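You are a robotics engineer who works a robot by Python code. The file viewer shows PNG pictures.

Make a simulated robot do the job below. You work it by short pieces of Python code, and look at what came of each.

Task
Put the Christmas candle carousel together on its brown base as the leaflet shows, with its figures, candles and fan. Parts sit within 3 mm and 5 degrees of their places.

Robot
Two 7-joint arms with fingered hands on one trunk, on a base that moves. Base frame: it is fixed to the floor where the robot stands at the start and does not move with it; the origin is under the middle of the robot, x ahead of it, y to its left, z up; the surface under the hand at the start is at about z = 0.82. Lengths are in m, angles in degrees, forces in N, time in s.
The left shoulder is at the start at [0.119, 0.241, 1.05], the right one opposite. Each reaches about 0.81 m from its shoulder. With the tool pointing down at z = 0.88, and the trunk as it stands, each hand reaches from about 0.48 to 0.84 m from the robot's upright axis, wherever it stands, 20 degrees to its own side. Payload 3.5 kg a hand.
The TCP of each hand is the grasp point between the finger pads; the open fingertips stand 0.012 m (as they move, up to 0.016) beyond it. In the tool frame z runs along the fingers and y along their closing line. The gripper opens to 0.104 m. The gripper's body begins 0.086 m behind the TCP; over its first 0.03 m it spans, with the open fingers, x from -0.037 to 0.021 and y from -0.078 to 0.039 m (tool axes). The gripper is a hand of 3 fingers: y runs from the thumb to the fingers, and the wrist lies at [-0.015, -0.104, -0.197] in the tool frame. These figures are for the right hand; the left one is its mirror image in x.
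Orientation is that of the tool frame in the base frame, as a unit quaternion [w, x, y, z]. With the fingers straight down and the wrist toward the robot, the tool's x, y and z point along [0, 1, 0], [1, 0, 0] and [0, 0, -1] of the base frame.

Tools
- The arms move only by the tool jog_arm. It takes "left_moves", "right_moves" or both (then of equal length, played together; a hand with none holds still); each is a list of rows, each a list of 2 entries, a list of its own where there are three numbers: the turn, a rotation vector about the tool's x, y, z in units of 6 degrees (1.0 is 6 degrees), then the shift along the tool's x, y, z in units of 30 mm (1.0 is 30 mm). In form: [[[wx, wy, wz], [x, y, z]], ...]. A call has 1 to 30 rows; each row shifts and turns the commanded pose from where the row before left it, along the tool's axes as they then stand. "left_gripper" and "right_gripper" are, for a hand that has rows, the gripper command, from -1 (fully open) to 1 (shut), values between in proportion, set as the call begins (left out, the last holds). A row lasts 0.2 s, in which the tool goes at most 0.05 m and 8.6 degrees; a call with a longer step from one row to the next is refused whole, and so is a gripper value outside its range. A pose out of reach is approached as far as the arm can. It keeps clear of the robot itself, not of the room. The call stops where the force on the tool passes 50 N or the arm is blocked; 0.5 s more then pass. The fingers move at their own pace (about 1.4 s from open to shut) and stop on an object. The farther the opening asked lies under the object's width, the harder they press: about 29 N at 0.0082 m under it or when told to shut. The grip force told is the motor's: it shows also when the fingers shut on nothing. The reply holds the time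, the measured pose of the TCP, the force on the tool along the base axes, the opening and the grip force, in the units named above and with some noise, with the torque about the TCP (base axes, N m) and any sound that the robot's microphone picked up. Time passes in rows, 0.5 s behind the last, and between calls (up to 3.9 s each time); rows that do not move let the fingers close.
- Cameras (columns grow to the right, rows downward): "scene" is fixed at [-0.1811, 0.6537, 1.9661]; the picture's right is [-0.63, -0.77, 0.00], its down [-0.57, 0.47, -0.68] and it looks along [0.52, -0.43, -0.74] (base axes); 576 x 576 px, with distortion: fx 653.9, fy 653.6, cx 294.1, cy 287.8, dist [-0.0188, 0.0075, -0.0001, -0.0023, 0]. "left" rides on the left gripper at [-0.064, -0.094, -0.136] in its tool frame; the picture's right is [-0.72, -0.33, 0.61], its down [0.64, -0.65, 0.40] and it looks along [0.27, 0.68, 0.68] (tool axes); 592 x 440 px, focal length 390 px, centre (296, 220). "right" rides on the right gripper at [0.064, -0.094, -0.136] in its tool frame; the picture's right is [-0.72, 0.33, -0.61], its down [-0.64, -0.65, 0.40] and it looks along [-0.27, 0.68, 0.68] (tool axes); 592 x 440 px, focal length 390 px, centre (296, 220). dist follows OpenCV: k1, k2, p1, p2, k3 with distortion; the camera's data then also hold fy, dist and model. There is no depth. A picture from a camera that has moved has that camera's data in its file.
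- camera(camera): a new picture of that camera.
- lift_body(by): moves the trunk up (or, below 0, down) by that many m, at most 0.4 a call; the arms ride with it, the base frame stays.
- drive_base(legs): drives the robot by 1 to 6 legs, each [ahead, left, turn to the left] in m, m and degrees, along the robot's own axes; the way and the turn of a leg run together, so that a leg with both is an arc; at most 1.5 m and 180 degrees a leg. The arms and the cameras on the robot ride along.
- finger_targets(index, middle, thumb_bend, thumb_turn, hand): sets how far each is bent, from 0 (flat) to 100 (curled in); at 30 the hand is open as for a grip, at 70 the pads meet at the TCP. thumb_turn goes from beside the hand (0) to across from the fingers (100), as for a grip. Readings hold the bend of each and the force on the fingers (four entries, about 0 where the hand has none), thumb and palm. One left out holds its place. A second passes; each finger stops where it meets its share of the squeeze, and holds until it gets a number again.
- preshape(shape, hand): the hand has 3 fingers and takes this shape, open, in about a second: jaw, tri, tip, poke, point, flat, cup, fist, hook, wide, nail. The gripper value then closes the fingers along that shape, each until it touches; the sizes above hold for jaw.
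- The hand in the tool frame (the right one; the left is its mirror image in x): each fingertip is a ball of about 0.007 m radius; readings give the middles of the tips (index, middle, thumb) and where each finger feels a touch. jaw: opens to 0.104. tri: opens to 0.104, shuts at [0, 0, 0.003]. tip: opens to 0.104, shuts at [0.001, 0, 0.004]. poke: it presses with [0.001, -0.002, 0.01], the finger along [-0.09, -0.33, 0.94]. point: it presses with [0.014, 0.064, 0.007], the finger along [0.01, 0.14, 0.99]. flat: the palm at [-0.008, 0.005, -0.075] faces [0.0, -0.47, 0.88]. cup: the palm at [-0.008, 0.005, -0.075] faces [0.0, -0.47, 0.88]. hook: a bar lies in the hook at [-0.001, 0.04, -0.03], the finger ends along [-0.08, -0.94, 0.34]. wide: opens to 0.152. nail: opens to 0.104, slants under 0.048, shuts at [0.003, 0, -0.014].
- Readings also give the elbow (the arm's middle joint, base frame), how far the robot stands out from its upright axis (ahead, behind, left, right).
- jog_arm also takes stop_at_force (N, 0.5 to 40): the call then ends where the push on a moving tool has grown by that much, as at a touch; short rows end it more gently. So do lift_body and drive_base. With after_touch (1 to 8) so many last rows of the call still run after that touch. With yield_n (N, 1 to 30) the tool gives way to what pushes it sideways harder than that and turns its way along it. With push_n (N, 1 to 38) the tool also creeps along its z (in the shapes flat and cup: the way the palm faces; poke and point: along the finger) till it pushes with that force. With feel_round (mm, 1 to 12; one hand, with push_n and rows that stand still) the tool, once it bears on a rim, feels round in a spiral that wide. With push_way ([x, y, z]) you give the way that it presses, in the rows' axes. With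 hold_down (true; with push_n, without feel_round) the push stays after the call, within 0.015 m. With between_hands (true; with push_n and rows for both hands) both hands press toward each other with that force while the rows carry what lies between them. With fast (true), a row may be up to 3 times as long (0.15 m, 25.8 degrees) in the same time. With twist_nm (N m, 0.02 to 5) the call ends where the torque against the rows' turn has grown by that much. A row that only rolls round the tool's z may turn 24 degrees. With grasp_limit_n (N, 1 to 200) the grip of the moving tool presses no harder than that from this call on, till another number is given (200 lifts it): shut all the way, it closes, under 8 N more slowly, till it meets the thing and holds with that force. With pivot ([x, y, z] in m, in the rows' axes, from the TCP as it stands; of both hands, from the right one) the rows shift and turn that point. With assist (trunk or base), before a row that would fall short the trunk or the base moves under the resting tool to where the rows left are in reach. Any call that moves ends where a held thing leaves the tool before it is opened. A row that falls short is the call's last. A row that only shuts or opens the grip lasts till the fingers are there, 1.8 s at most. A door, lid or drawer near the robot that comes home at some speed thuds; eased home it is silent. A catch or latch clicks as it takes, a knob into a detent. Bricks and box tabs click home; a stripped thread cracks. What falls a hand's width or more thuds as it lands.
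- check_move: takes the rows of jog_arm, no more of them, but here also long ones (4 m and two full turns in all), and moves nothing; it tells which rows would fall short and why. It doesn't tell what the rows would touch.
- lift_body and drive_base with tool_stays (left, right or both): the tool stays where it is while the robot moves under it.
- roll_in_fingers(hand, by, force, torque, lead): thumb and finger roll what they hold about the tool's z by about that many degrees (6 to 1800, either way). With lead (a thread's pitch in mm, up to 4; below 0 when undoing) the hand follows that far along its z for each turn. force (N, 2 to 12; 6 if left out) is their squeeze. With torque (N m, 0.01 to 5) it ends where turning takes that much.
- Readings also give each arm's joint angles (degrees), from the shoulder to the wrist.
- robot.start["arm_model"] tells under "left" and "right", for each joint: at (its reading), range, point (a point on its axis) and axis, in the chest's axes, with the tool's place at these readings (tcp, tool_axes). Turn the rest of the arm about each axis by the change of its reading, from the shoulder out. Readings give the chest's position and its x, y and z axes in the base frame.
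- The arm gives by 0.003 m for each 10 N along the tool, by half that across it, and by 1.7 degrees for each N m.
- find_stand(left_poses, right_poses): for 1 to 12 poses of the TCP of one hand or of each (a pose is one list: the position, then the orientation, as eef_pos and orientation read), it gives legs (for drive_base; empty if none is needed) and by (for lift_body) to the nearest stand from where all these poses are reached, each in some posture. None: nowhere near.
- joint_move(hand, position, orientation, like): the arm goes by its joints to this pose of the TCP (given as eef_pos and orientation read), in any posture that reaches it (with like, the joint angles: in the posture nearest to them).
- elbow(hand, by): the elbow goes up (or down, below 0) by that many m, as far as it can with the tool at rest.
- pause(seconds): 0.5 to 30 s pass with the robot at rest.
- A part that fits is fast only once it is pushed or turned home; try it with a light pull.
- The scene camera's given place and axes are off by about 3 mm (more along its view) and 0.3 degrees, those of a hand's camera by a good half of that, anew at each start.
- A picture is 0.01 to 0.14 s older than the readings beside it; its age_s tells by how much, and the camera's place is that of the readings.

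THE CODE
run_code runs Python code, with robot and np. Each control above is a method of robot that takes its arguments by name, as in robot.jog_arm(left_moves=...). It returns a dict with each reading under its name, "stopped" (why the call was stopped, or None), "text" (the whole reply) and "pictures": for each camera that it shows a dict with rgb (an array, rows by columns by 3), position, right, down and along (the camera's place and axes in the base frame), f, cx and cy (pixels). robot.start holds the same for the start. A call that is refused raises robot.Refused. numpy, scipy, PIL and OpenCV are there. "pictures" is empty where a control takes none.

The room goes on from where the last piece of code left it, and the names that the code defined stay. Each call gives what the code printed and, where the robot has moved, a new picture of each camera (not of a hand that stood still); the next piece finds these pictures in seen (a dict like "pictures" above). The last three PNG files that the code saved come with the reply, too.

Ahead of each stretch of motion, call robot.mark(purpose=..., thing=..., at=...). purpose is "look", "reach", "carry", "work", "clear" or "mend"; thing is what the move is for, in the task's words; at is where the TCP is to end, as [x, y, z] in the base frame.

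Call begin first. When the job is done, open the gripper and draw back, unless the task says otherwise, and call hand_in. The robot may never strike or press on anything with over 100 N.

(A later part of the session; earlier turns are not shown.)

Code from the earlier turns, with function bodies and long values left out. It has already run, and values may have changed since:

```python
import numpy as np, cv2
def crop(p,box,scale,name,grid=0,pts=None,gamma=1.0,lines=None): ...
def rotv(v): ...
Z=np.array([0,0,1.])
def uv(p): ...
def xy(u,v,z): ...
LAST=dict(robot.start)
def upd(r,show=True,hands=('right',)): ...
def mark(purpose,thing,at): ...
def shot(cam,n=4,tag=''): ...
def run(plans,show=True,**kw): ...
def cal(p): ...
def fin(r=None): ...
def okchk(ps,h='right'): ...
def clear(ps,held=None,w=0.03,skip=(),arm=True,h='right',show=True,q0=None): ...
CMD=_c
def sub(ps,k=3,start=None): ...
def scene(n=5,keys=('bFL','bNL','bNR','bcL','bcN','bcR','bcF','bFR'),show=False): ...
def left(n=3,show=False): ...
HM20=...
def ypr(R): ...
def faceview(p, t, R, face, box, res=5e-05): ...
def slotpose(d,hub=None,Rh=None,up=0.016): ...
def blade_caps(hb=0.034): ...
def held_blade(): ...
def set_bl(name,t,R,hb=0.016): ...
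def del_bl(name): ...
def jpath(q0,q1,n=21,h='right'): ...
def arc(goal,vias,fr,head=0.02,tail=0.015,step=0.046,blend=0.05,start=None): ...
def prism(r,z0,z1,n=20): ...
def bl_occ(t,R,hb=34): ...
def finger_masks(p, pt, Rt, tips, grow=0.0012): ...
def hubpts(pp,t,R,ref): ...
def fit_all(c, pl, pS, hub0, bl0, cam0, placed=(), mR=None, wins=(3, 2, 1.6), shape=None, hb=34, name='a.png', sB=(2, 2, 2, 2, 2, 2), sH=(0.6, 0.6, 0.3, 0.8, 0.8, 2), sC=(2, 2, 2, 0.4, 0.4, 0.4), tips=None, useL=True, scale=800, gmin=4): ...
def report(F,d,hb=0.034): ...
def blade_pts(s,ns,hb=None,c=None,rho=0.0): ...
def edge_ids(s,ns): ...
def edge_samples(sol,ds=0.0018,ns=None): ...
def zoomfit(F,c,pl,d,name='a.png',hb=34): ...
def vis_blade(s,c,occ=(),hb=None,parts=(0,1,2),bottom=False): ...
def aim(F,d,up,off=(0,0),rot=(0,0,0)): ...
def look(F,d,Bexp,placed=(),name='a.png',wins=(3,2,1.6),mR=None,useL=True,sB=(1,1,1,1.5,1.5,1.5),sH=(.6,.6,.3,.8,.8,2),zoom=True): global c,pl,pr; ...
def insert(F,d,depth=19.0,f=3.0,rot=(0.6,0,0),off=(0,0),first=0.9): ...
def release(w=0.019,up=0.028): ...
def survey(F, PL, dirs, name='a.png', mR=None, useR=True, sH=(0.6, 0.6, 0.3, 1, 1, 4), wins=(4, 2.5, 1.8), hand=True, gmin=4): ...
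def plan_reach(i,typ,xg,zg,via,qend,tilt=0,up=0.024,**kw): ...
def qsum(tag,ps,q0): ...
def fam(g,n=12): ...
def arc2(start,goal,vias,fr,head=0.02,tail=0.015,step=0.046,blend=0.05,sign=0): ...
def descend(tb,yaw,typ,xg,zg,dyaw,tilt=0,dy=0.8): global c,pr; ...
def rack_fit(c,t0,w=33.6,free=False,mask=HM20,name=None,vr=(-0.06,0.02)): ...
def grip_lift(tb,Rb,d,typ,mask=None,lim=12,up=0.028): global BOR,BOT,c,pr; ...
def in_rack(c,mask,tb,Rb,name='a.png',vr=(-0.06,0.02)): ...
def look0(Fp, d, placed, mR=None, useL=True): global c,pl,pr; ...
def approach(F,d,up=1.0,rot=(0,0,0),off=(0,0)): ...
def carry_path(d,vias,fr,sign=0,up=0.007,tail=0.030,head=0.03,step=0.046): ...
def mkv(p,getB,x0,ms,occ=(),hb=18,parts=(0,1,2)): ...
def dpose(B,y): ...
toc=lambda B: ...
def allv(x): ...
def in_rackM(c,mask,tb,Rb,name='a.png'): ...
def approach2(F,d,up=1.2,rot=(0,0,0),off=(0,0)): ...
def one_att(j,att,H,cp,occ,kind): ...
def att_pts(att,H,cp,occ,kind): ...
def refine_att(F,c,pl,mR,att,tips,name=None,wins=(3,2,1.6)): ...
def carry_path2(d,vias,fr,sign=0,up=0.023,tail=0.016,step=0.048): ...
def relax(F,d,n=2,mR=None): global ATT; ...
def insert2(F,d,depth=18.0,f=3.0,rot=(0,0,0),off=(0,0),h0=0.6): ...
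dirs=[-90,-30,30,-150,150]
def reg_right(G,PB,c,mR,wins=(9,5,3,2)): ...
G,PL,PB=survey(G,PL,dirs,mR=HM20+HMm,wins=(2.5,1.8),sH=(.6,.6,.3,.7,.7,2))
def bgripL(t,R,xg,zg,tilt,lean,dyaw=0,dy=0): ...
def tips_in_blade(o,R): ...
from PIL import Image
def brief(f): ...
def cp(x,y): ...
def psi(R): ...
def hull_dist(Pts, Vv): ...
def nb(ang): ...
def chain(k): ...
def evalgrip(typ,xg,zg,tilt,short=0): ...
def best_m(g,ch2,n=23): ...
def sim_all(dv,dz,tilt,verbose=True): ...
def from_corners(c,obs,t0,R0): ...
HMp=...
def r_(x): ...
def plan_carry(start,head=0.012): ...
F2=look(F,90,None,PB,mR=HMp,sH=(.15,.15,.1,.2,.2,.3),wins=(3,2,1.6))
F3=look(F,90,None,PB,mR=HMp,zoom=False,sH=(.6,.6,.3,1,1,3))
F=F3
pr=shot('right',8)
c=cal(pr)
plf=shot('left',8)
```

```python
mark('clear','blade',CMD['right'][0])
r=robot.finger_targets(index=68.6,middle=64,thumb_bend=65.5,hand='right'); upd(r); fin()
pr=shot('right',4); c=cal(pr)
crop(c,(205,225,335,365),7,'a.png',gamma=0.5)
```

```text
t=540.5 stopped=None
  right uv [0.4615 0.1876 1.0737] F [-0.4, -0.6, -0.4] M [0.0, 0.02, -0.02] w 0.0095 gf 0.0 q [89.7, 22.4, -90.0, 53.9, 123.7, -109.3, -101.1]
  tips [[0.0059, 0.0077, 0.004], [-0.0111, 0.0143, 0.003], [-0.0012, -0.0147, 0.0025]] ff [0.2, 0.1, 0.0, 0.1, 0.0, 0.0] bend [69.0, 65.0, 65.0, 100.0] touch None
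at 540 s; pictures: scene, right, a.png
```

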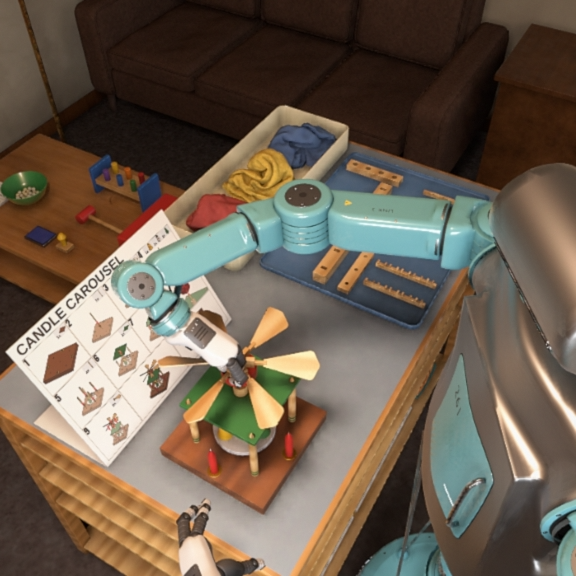

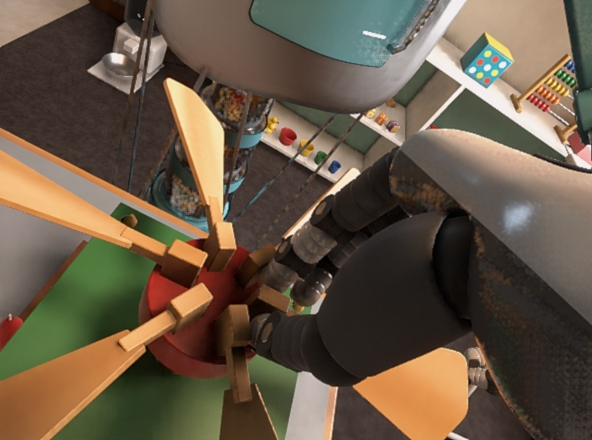

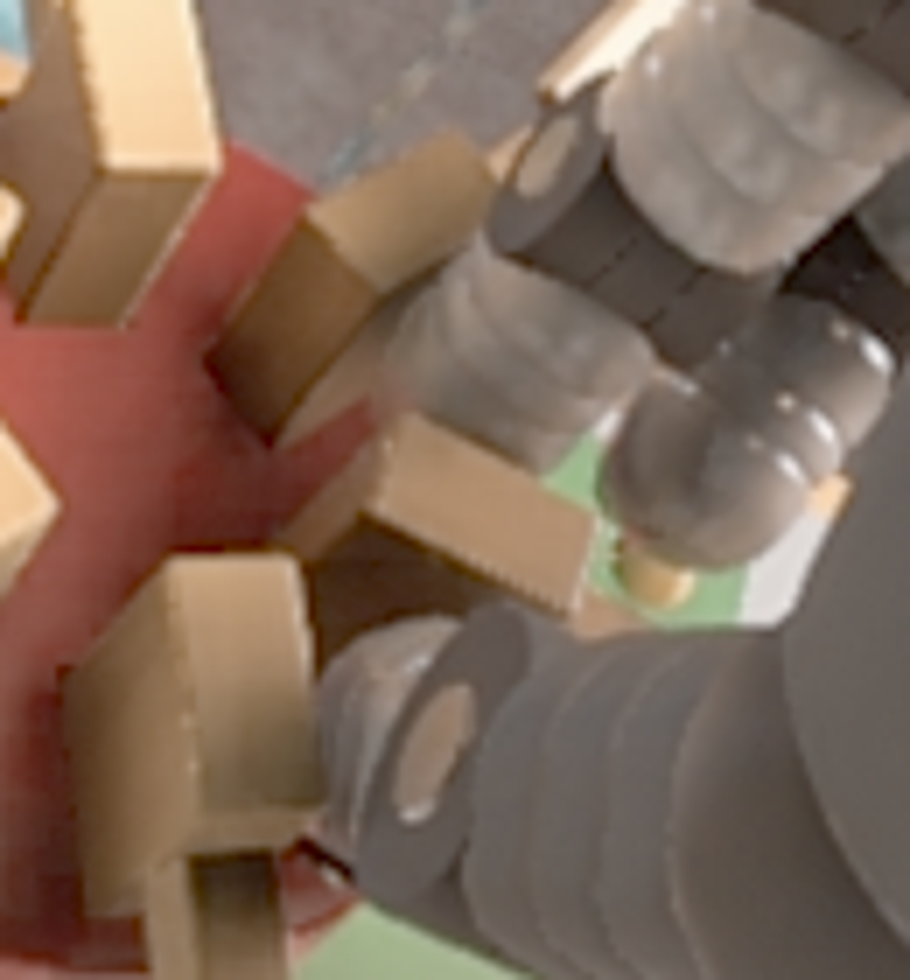

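```python
P0,R0=CMD['right']; ox=slotpose(90,*F['H'])[1][:,0]
ps=[(P0+ox*a/1e3+Z*b/1e3,R0) for a,b in ((1.2,0.3),(2.0,2.5),(2.3,7),(2.3,15),(2.3,24),(2.3,30))]
print(okchk(ps))
mark('clear','blade',ps[-1][0])
r=run({'right':ps}); fin()
brief(survey)
```

```text
True
t=542.0 stopped=None
  right uv [0.4626 0.1914 1.1043] F [0.4, 0.6, 0.5] M [-0.01, -0.03, -0.01] w 0.0096 gf 0.1 q [92.1, 22.2, -88.2, 53.9, 124.7, -112.1, -98.9]
  >> right joints allow a turn about the tool's z of: [280.0, -30.0]
   right n 6 meas-cmd mm [ 0.8 -0.1  0. ] deg [ 0.08 -0.08  0.01]
  tips [[0.0057, 0.0093, 0.004], [-0.0112, 0.0155, 0.0037], [0.0009, -0.0143, 0.0032]] ff [0.0, 0.0, 0.1, 0.1, 0.0, 0.1] bend [68.0, 64.0, 65.0, 100.0] touch None
<make_cell dirs> <make_cell Rh0> <make_cell cam0> <make_cell th0> <make_cell tocam> <make_cell un> F 'H' <subscr > <unpack_sequence 2> <store_deref th0> <store_deref Rh0> F 'cam' <subscr > <store_deref cam0> len + NULL PL <call 1> <store n> np r_ BS RHO <build_tuple 2> <subscr > <store s> 18 s 15 <store_subscr > Rh0 dirs th0 <build_tuple 3> <code object un at 0x5606611d1170, file "code336", line 10> <make_function > <set_function_attribute closure> <store_deref un> cam0 th0 <build_tuple 2> <code object tocam at 0x7fa0899b3870, file "code336", line 16> <make_function > <set_function_attribute closure> <store_deref tocam> np r_ np zeros + NULL|self 12 <call 1> np ravel + NULL|self PL <call 1> <build_tuple 2> <subscr > <store x> un x <call 1> <unpack_sequence 2> <store_store H, Bs> tcp_from + NULL c <call 1> <unpack_sequence 2> <store pt> <store Rt> pt xy + NULL cam0 None 3 <slice > <call_function_ex 0> 1000 <op /> <op -> <store pt> <build_list 0> <store Vs> prism + NULL HSH 0 <subscr > 1000 <op /> HSH 1 <subscr > <unary_negative > 1000 <op /> 0 <call 3> H 1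 <subscr > T <op @> H 0 <subscr > <op +> <store hubS> 'R' useR <to_bool > <pop_jump_if_false to L1> c <jump_forward to L2> None <build_tuple 2> 'L' pl <build_tuple 2> 'S' pS <build_tuple 2> <build_tuple 3> <get_iter > <extended_arg 1> <for_iter to L23> <unpack_sequence 2> <store kind> <store p> p <pop_jump_if_not_none to L4> <jump_backward to L3> p 'position' <subscr > <store cp> kind 'R' <compare_op bool(==)> <pop_jump_if_false to L6> mR <pop_jump_if_not_none to L5> HM20 <jump_forward to L10> mR <jump_forward to L10> hand <to_bool > <pop_jump_if_false to L9> finger_masks + NULL p pt Rt LAST 'right_fingertips' <subscr > <call 4> kind 'S' <compare_op bool(==)> <pop_jump_if_false to L7> handmask + NULL p 0.02 0.005 <call 3> <jump_forward to L8> <build_list 0> <op +> <jump_forward to L10> <build_list 0> <store ms> H 1 <subscr > T cp H 0 <subscr > <op -> <op @> <store ref> hubpts + NULL p <build_list 1> H <list_extend 1> ref <list_append 1> <call_intrinsic_1 INTRINSIC_LIST_TO_TUPLE> <call_function_ex 0> <unpack_sequence 2> <store P> <store T> np ones + NULL|self len + NULL P <call 1> bool <call 2> <store okH> <build_list 0> <store oks> Bs <get_iter > <for_iter to L14> <store B> bl_occ + NULL <build_list 0> B <list_extend 1> 18 <list_append 1> <call_intrinsic_1 INTRINSIC_LIST_TO_TUPLE> <call_function_ex 0> <get_iter > <for_iter to L13> <store o> okH hidden + NULL P cp o -0.0007 <call 4> <unary_invert > <op &=> <store okH> <jump_backward to L12> <end_for > <jump_backward to L11> <end_for > enumerate + NULL Bs <call 1> <get_iter > <for_iter to L22> <unpack_sequence 2> <store i> <store B> B 1 <subscr > T cp B 0 <subscr > <op -> <op @> <store cb> vis_blade + NULL s None 16 <slice > cb hubS B 0 <subscr > <op -> B 1 <subscr > <op @> <build_list 1> <call 3> <unpack_sequence 2> <store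 ok> <store ns> blade_pts + NULL s ns <call 2> <unpack_sequence 2> <store P> <store T> P B 1 <subscr > T <op @> B 0 <subscr > <op +> <store P> enumerate + NULL Bs <call 1> <get_iter > <for_iter to L20> <unpack_sequence 2> <store j> <store B2> j i <compare_op bool(!=)> <pop_jump_if_true to L17> <jump_backward to L16> bl_occ + NULL <build_list 0> B2 <list_extend 1> 18 <list_append 1> <call_intrinsic_1 INTRINSIC_LIST_TO_TUPLE> <call_function_ex 0> <get_iter > <for_iter to L19> <store o> ok hidden + NULL P cp o -0.0007 <call 4> <unary_invert > <op &=> <store ok> <jump_backward to L18> <end_for > <jump_backward to L16> <end_for > kind 'S' <compare_op bool(==)> <pop_jump_if_false to L21> ok edge_ids + NULL s ns <call 2> None None <build_slice 2> 0 <build_tuple 2> <subscr > 2 <compare_op ==> <op &=> <store ok> blade_pts + NULL s ns cb RHO ('c', 'rho') <call_kw 4> <unpack_sequence 2> <store Pb> <store Tb> oks append + NULL|self Pb ok <subscr > Tb ok <subscr > <build_tuple 2> <call 1> <jump_backward to L15> <end_for > kind ref okH oks <build_tuple 4> tocam un <build_tuple 2> <code object fn at 0x5606561f3080, file "code336", line 32> <make_function > <set_function_attribute closure> <set_function_attribute defaults> <store fn> Vs append + NULL|self p fn ms <build_tuple 3> <call 1> <extended_arg 1> <jump_backward to L3> <end_for > pfit + NULL Vs x np r_ sH <build_list 0> (1.5, 1.5, 1.5, 0.4, 0.4, 0.4) <list_extend 1> <build_list 0> (0.3, 0.3, 1, 1.5, 1.5, 1.5) <list_extend 1> n <op *> <build_tuple 3> <subscr > wins, name gmin 640 ('wins', 'name', 'gmin', 'scale') <call_kw 7> <unpack_sequence 2> <store x> <store sd> un x <call 1> <unpack_sequence 2> <store_store H, Bs> dict + NULL F <call 1> <store G> H G 'H' <store_subscr > cam0 x 6 12 <slice > <op +> G 'cam' <store_subscr > x 12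 None <slice > reshape + NULL|self -1 6 <call 2> <store PL2> print + NULL 'hub' uv + NULL H 0 <subscr > <call 1> round + NULL|self 4 <call 1> ypr + NULL H 1 <subscr > <call 1> round + NULL|self 2 <call 1> 'cam' G 'cam' <subscr > round + NULL|self 2 <call 1> <call 5> zip + NULL dirs PL2 <call 2> <get_iter > <for_iter to L25> <unpack_sequence 2> <store d> <store y> print + NULL ' blade' d 'out,ccw,up' y None 3 <slice > round + NULL|self 2 <call 1> 'yaw,pitch,roll' y 3 None <slice > round + NULL|self 2 <call 1> <call 6> <jump_backward to L24> <end_for > G PL2 Bs <build_tuple 3> <return_value >
at 542 s; pictures: scene, right
```

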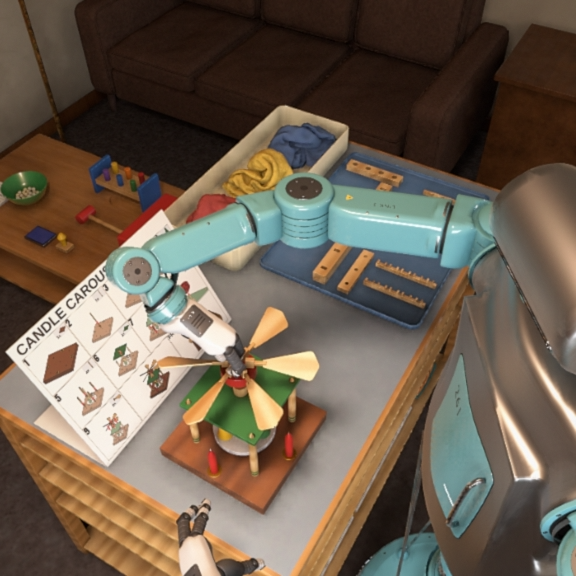

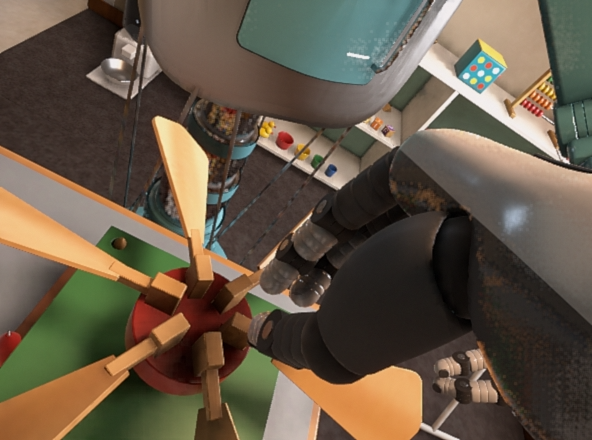

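```python
pr=shot('right',6); c=cal(pr); pl=left(6); pS=scene(6)
mk_=HM20+[[(243,340),(247,318),(262,307),(285,310),(316,305),(316,295),(290,300),(258,292),(256,270),(280,235),(330,190),(600,140),(600,330),(420,365),(360,388),(335,388),(300,372),(255,356)]]
dirs6=list(dirs)+[90]
G6,PL6,PB6=survey(F,list(PL)+[[-0.3,0,0,0,2.5,0]],dirs6,mR=mk_)
print(np.round(PL,2))
Image.fromarray(np.clip(pl['rgb'],0,255).astype(np.uint8)).crop((270,0,592,420)).resize((966,1260),Image.BICUBIC).save('b.png')
```

```text
pfit med 0.22 n [742, 615, 321]
hub [0.4647 0.1632 1.0579] [-1.13  0.59  0.81] cam [ 0.08  2.07 -0.86 -0.9  -0.02  0.22]
 blade -90 out,ccw,up [-0.3  -0.16  0.68] yaw,pitch,roll [0.05 2.36 0.3 ]
 blade -30 out,ccw,up [-0.31 -0.2   0.72] yaw,pitch,roll [-0.18  2.51  0.02]
 blade 30 out,ccw,up [-0.64  0.43  0.21] yaw,pitch,roll [-0.2   2.57 -0.34]
 blade -150 out,ccw,up [-0.52 -0.32  0.76] yaw,pitch,roll [-0.05  2.76 -0.71]
 blade 150 out,ccw,up [-0.17 -0.15  0.43] yaw,pitch,roll [ 0.13  2.83 -2.29]
 blade 90 out,ccw,up [-0.44 -0.42  1.26] yaw,pitch,roll [0.64 3.4  0.28]
[[-0.08  0.34  0.05  0.34  1.74  1.66]
 [-0.33 -0.21  0.79 -0.08  2.05 -0.64]
 [-0.29  0.26  0.42 -0.2   2.56 -1.36]
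 [-0.24 -0.49  0.23  0.25  2.57 -0.09]
 [ 0.01 -0.28  0.17  0.34  3.04  0.09]]
at 542 s; pictures: a.png, b.png
```

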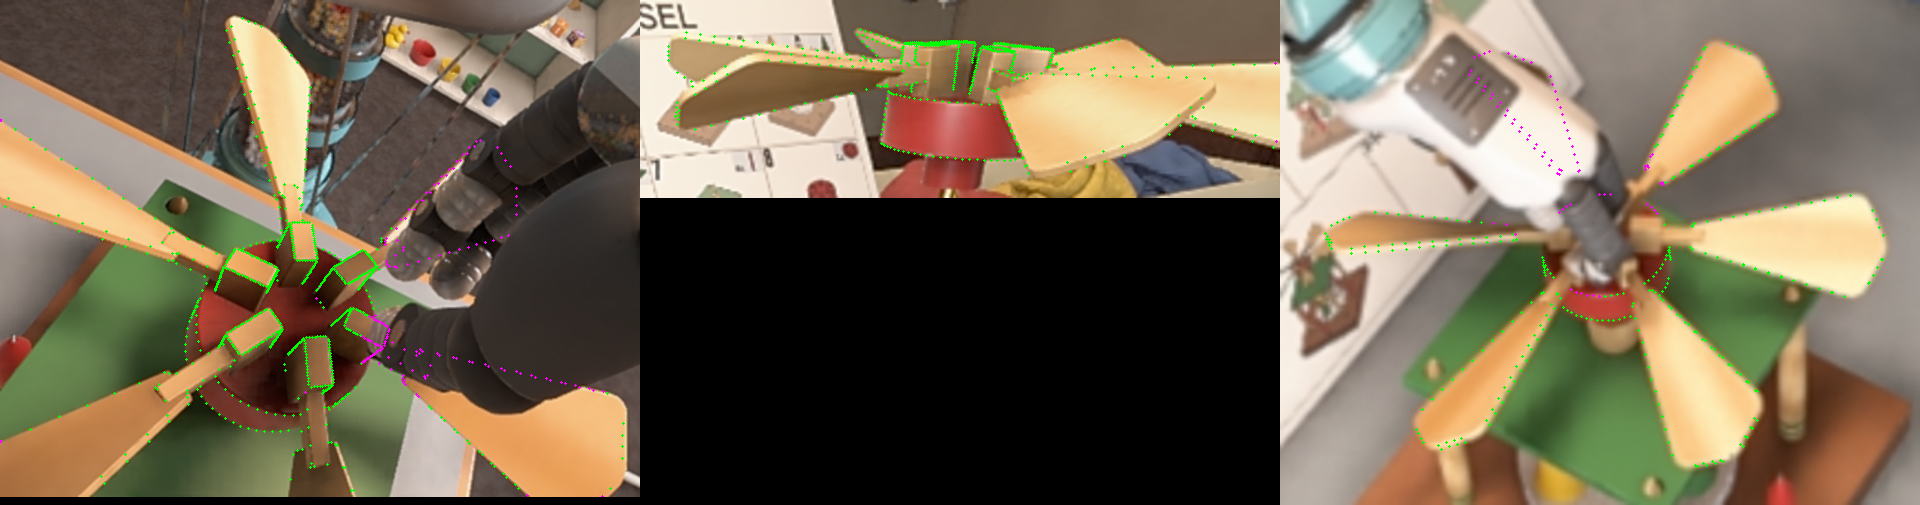

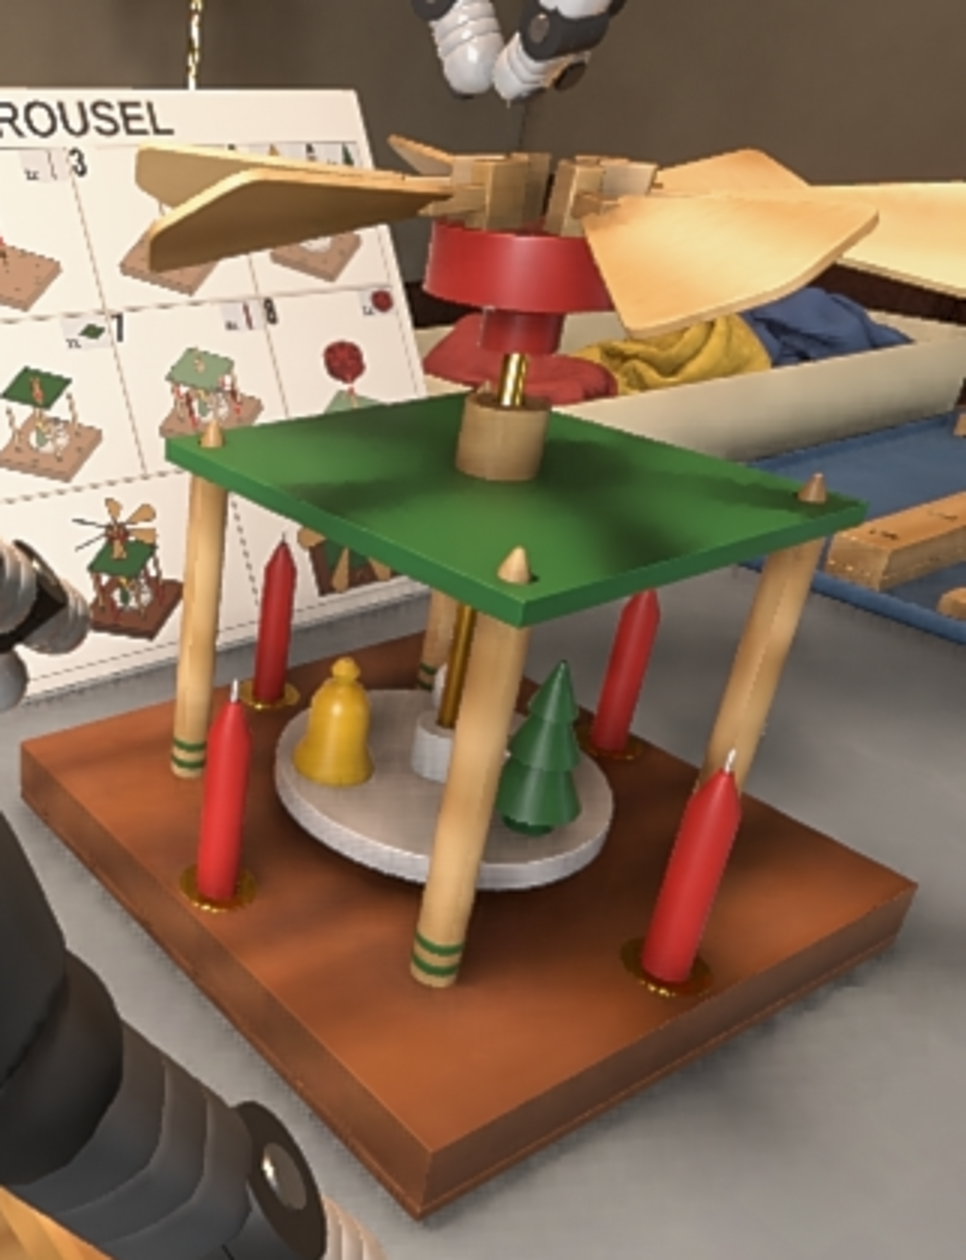

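```python
P0,R0=CMD['right']
Rg=rotv(np.radians([0,0,-78]))@R0
goal=(xy(0.50,-0.13,1.17),Rg)
ps=arc2((P0,R0),goal,[xy(0.468,0.13,1.155),xy(0.485,0.0,1.168)],(0.12,0.55),head=0.012,tail=0.0,blend=0.04,sign=-1,step=0.045)
set_bl('f5',*PB6[5])
ok=okchk(ps); print(ok,len(ps)); qsum('out',ps,np.array(LAST['right_joint angles']))
cl=clear(sub(ps)[3:],None,0.104)
for p_ in ps: print(uv(p_[0]).round(3),round(psi(p_[1])))
```

```text
True 13
out n 13 J2max 95.0 dq 9.0 margin 2.0 J6 minJ6 94.0 err 0.0031 self 0.112 [ 98.  95. -83.  89. 131. -94. -60.]
clear: hand-f1 32@0, hand-f4 38@0, hand-f2k 44@0, hand-f2s 46@0, hand-f2 47@0, hand-f1k 47@0
[0.462 0.185 1.119] 173
[0.465 0.156 1.138] 169
[0.469 0.12  1.155] 162
[0.473 0.091 1.159] 155
[0.477 0.062 1.162] 148
[0.481 0.034 1.165] 140
[0.484 0.006 1.167] 133
[ 0.487 -0.022  1.168] 126
[ 0.491 -0.049  1.169] 118
[ 0.494 -0.076  1.169] 111
[ 0.497 -0.103  1.17 ] 104
[ 0.499 -0.121  1.17 ] 99
[ 0.5  -0.13  1.17] 96
at 542 s; pictures: scene
```

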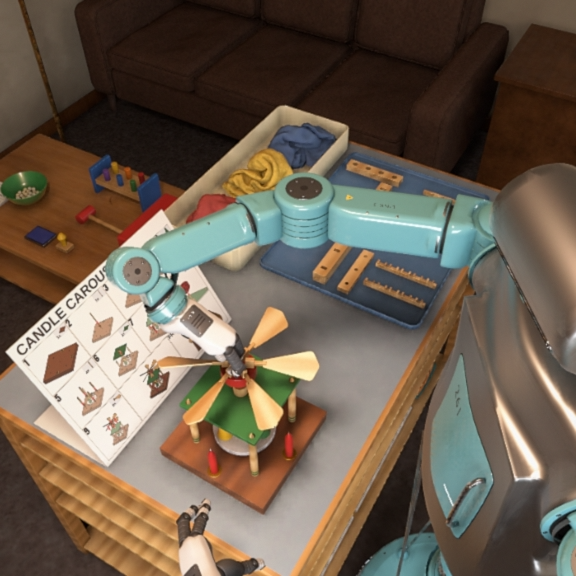

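```python
mark('clear','fan',goal[0])
r=run({'right':ps},right_gripper=-1); fin()
pr=shot('right',6); c=cal(pr); pl=left(6); pS=scene(6)
G7,PL7,PB7=survey(G6,list(PL6),dirs6,useR=False,hand=False,name=None)
crop(pS,(130,280,350,530),5,'a.png')
Image.fromarray(np.clip(pr['rgb'],0,255).astype(np.uint8)).resize((1480,1100),Image.BICUBIC).save('b.png')
Image.fromarray(np.clip(pl['rgb'],0,255).astype(np.uint8)).resize((1480,1100),Image.BICUBIC).save('c.png')
```

```text
t=545.1 stopped=None
  right uv [ 0.5023 -0.1316  1.171 ] F [0.8, 0.8, 0.2] M [0.05, -0.01, 0.03] w 0.0972 gf 0.1 q [94.6, 94.5, -79.7, 89.0, 131.7, -93.7, -60.0]
  >> right joints allow a turn about the tool's z of: [130.0, -40.0]
   right n 13 meas-cmd mm [ 1.7 -0.9  0.4] deg [ 0.2  -0.19  0.06]
  tips [[0.0061, 0.057, 0.0029], [-0.0104, 0.0583, 0.0043], [0.0001, -0.0593, 0.0016]] ff [0.0, 0.0, 0.0, 0.1, 0.0, 0.0] bend [31.0, 30.0, 34.0, 98.0] touch None
  pfit med 0.21 n [569, 404]
hub [0.4644 0.1634 1.0581] [-1.61  0.63  0.6 ] cam [ 0.08  2.07 -0.86 -0.9  -0.02  0.22]
 blade -90 out,ccw,up [-0.33 -0.07  0.44] yaw,pitch,roll [ 0.57  2.43 -0.59]
 blade -30 out,ccw,up [-0.75 -1.22  0.52] yaw,pitch,roll [ 1.75  2.22 -0.38]
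 blade 30 out,ccw,up [-0.8   0.51  0.47] yaw,pitch,roll [ 0.13  2.71 -0.43]
 blade -150 out,ccw,up [-0.91 -0.48  0.69] yaw,pitch,roll [ 0.89  3.07 -0.74]
 blade 150 out,ccw,up [-0.49 -0.13  0.78] yaw,pitch,roll [ 0.59  3.09 -2.57]
 blade 90 out,ccw,up [-0.63 -0.22  1.5 ] yaw,pitch,roll [0.94 3.43 0.36]
at 556 s; pictures: scene, right, a.png, b.png, c.png
```

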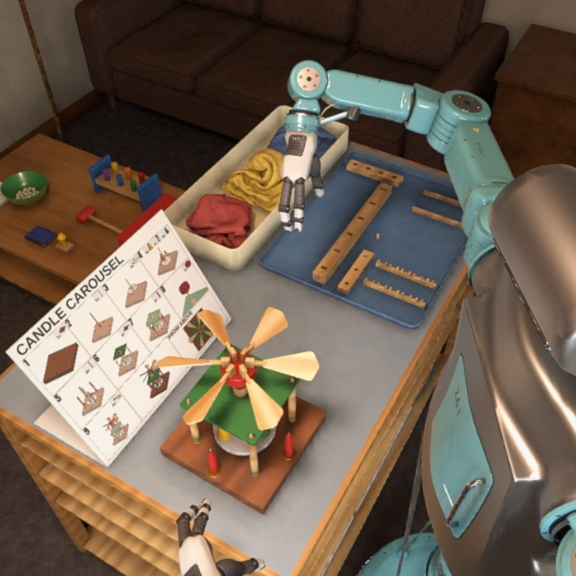

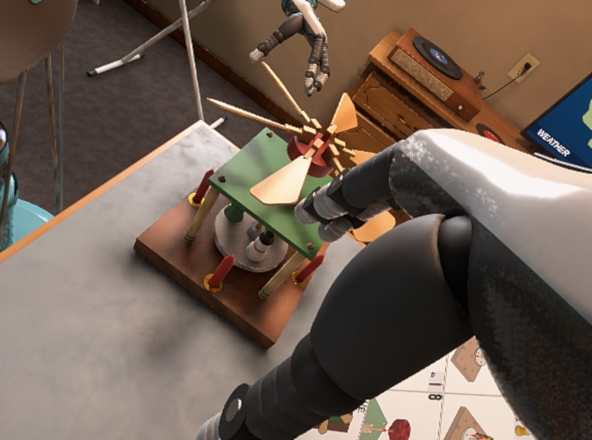

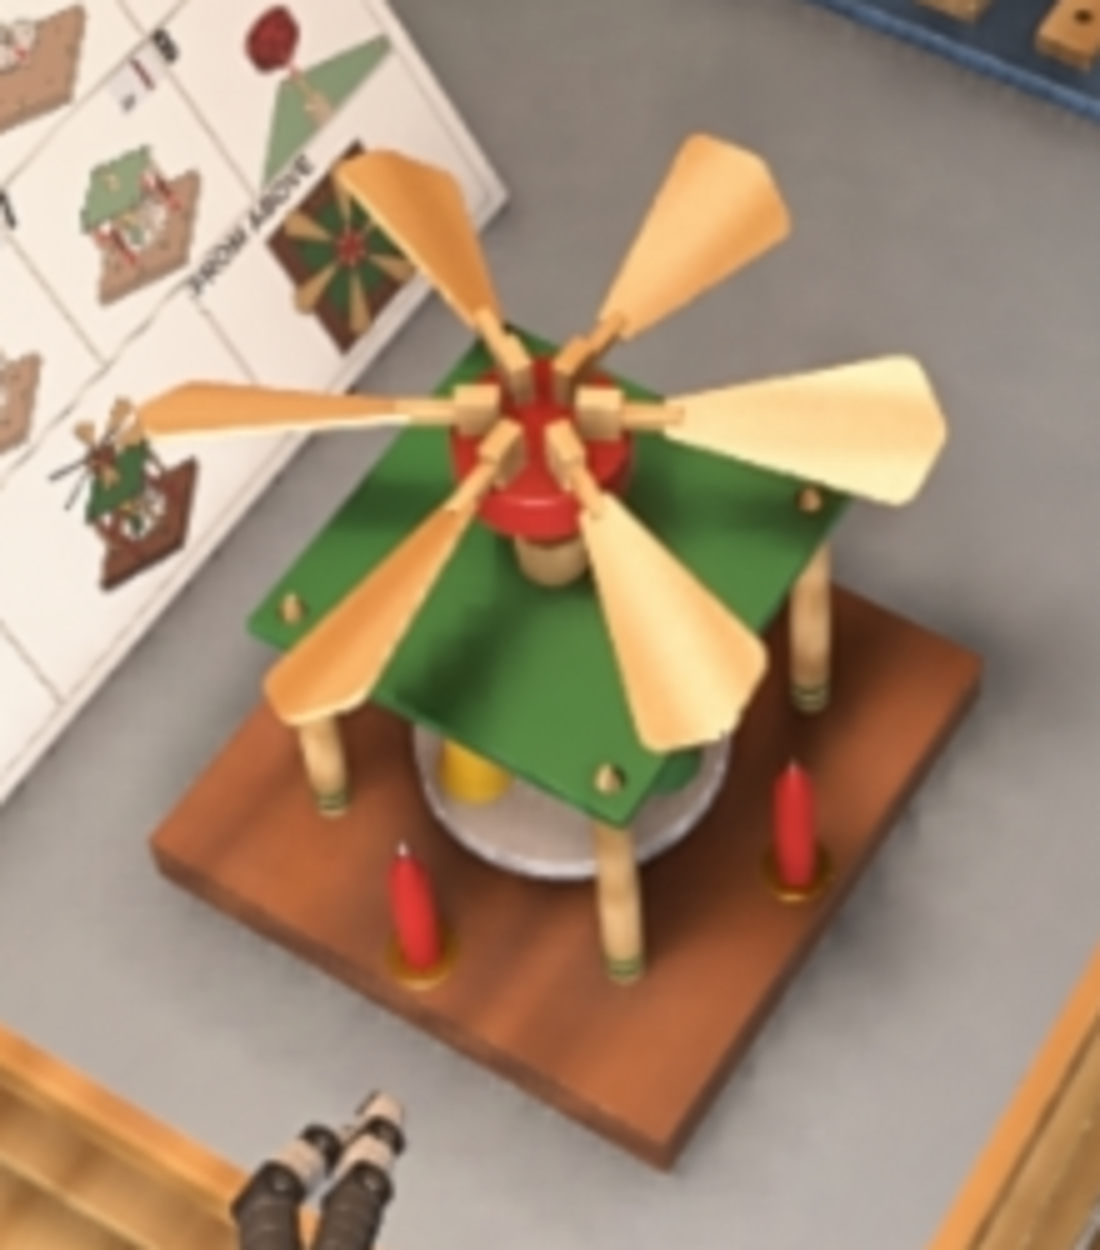

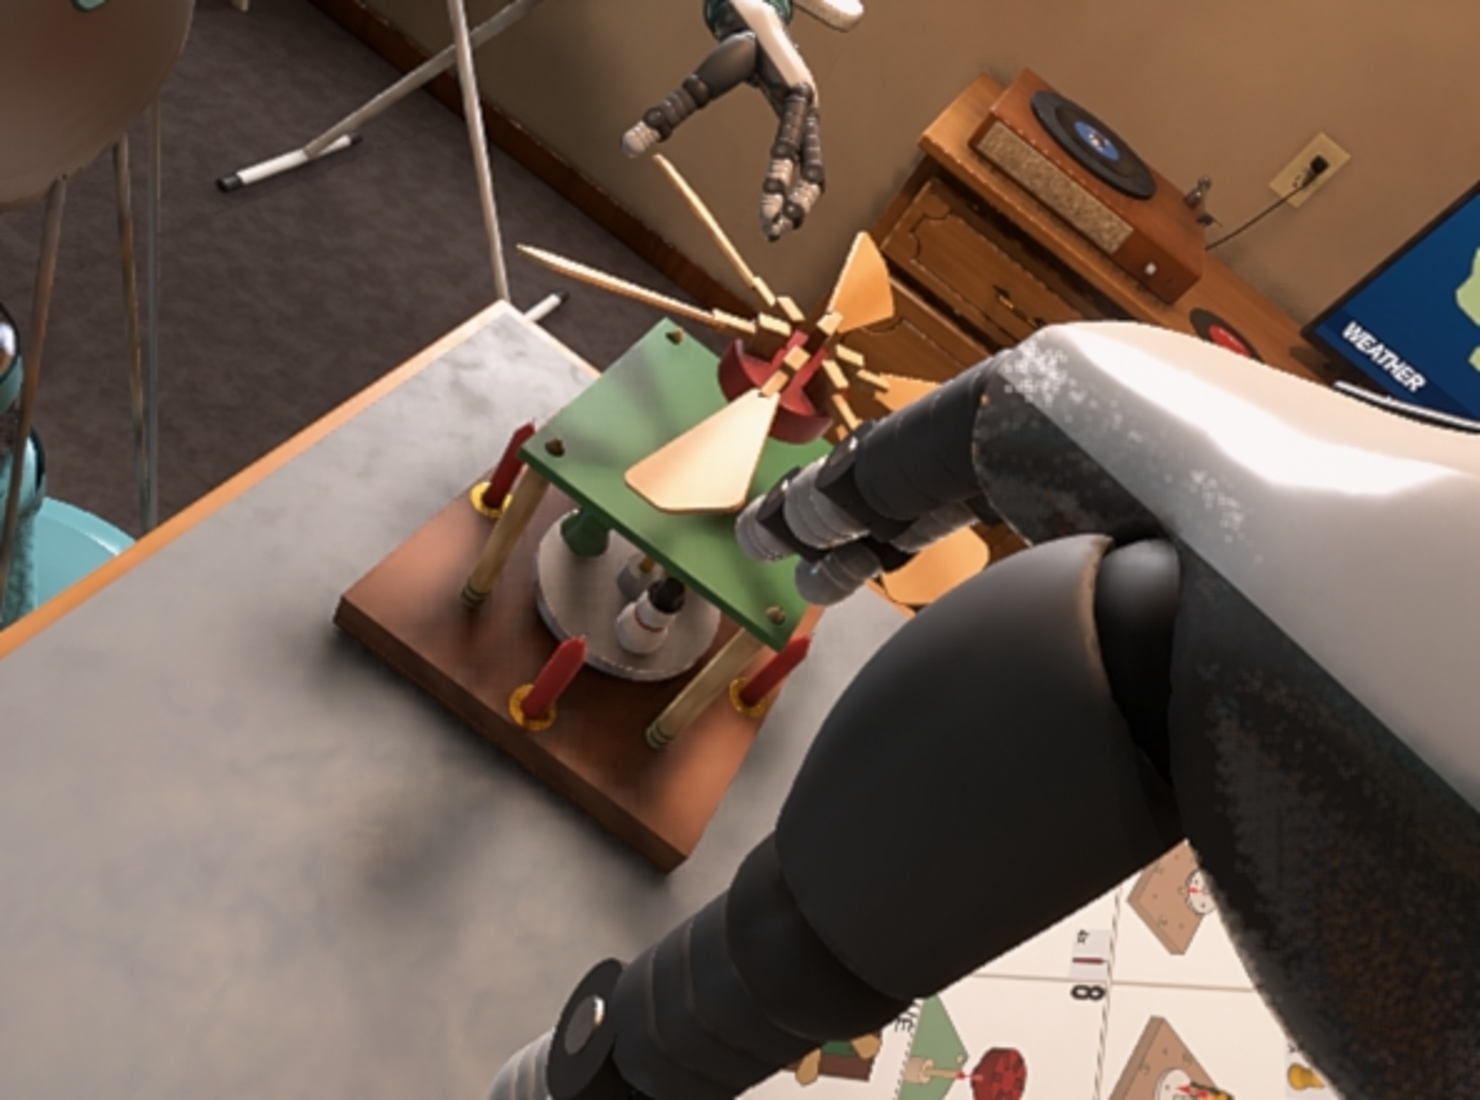

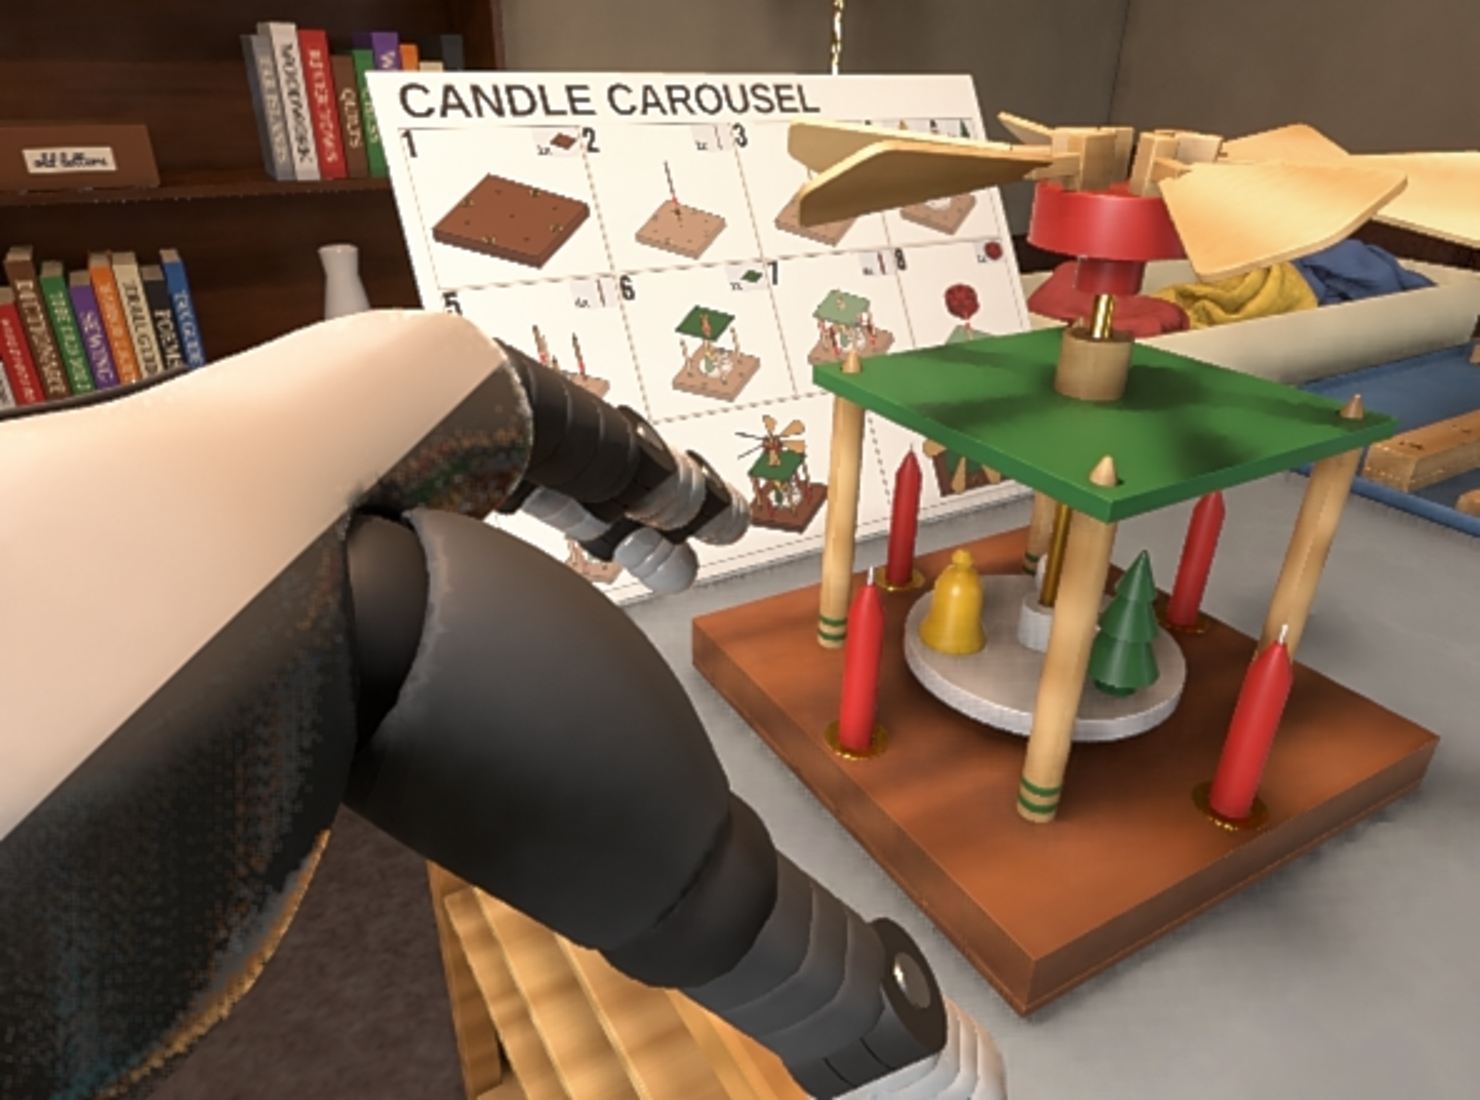

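Request:
hand_in()

```text
Handed in.
```

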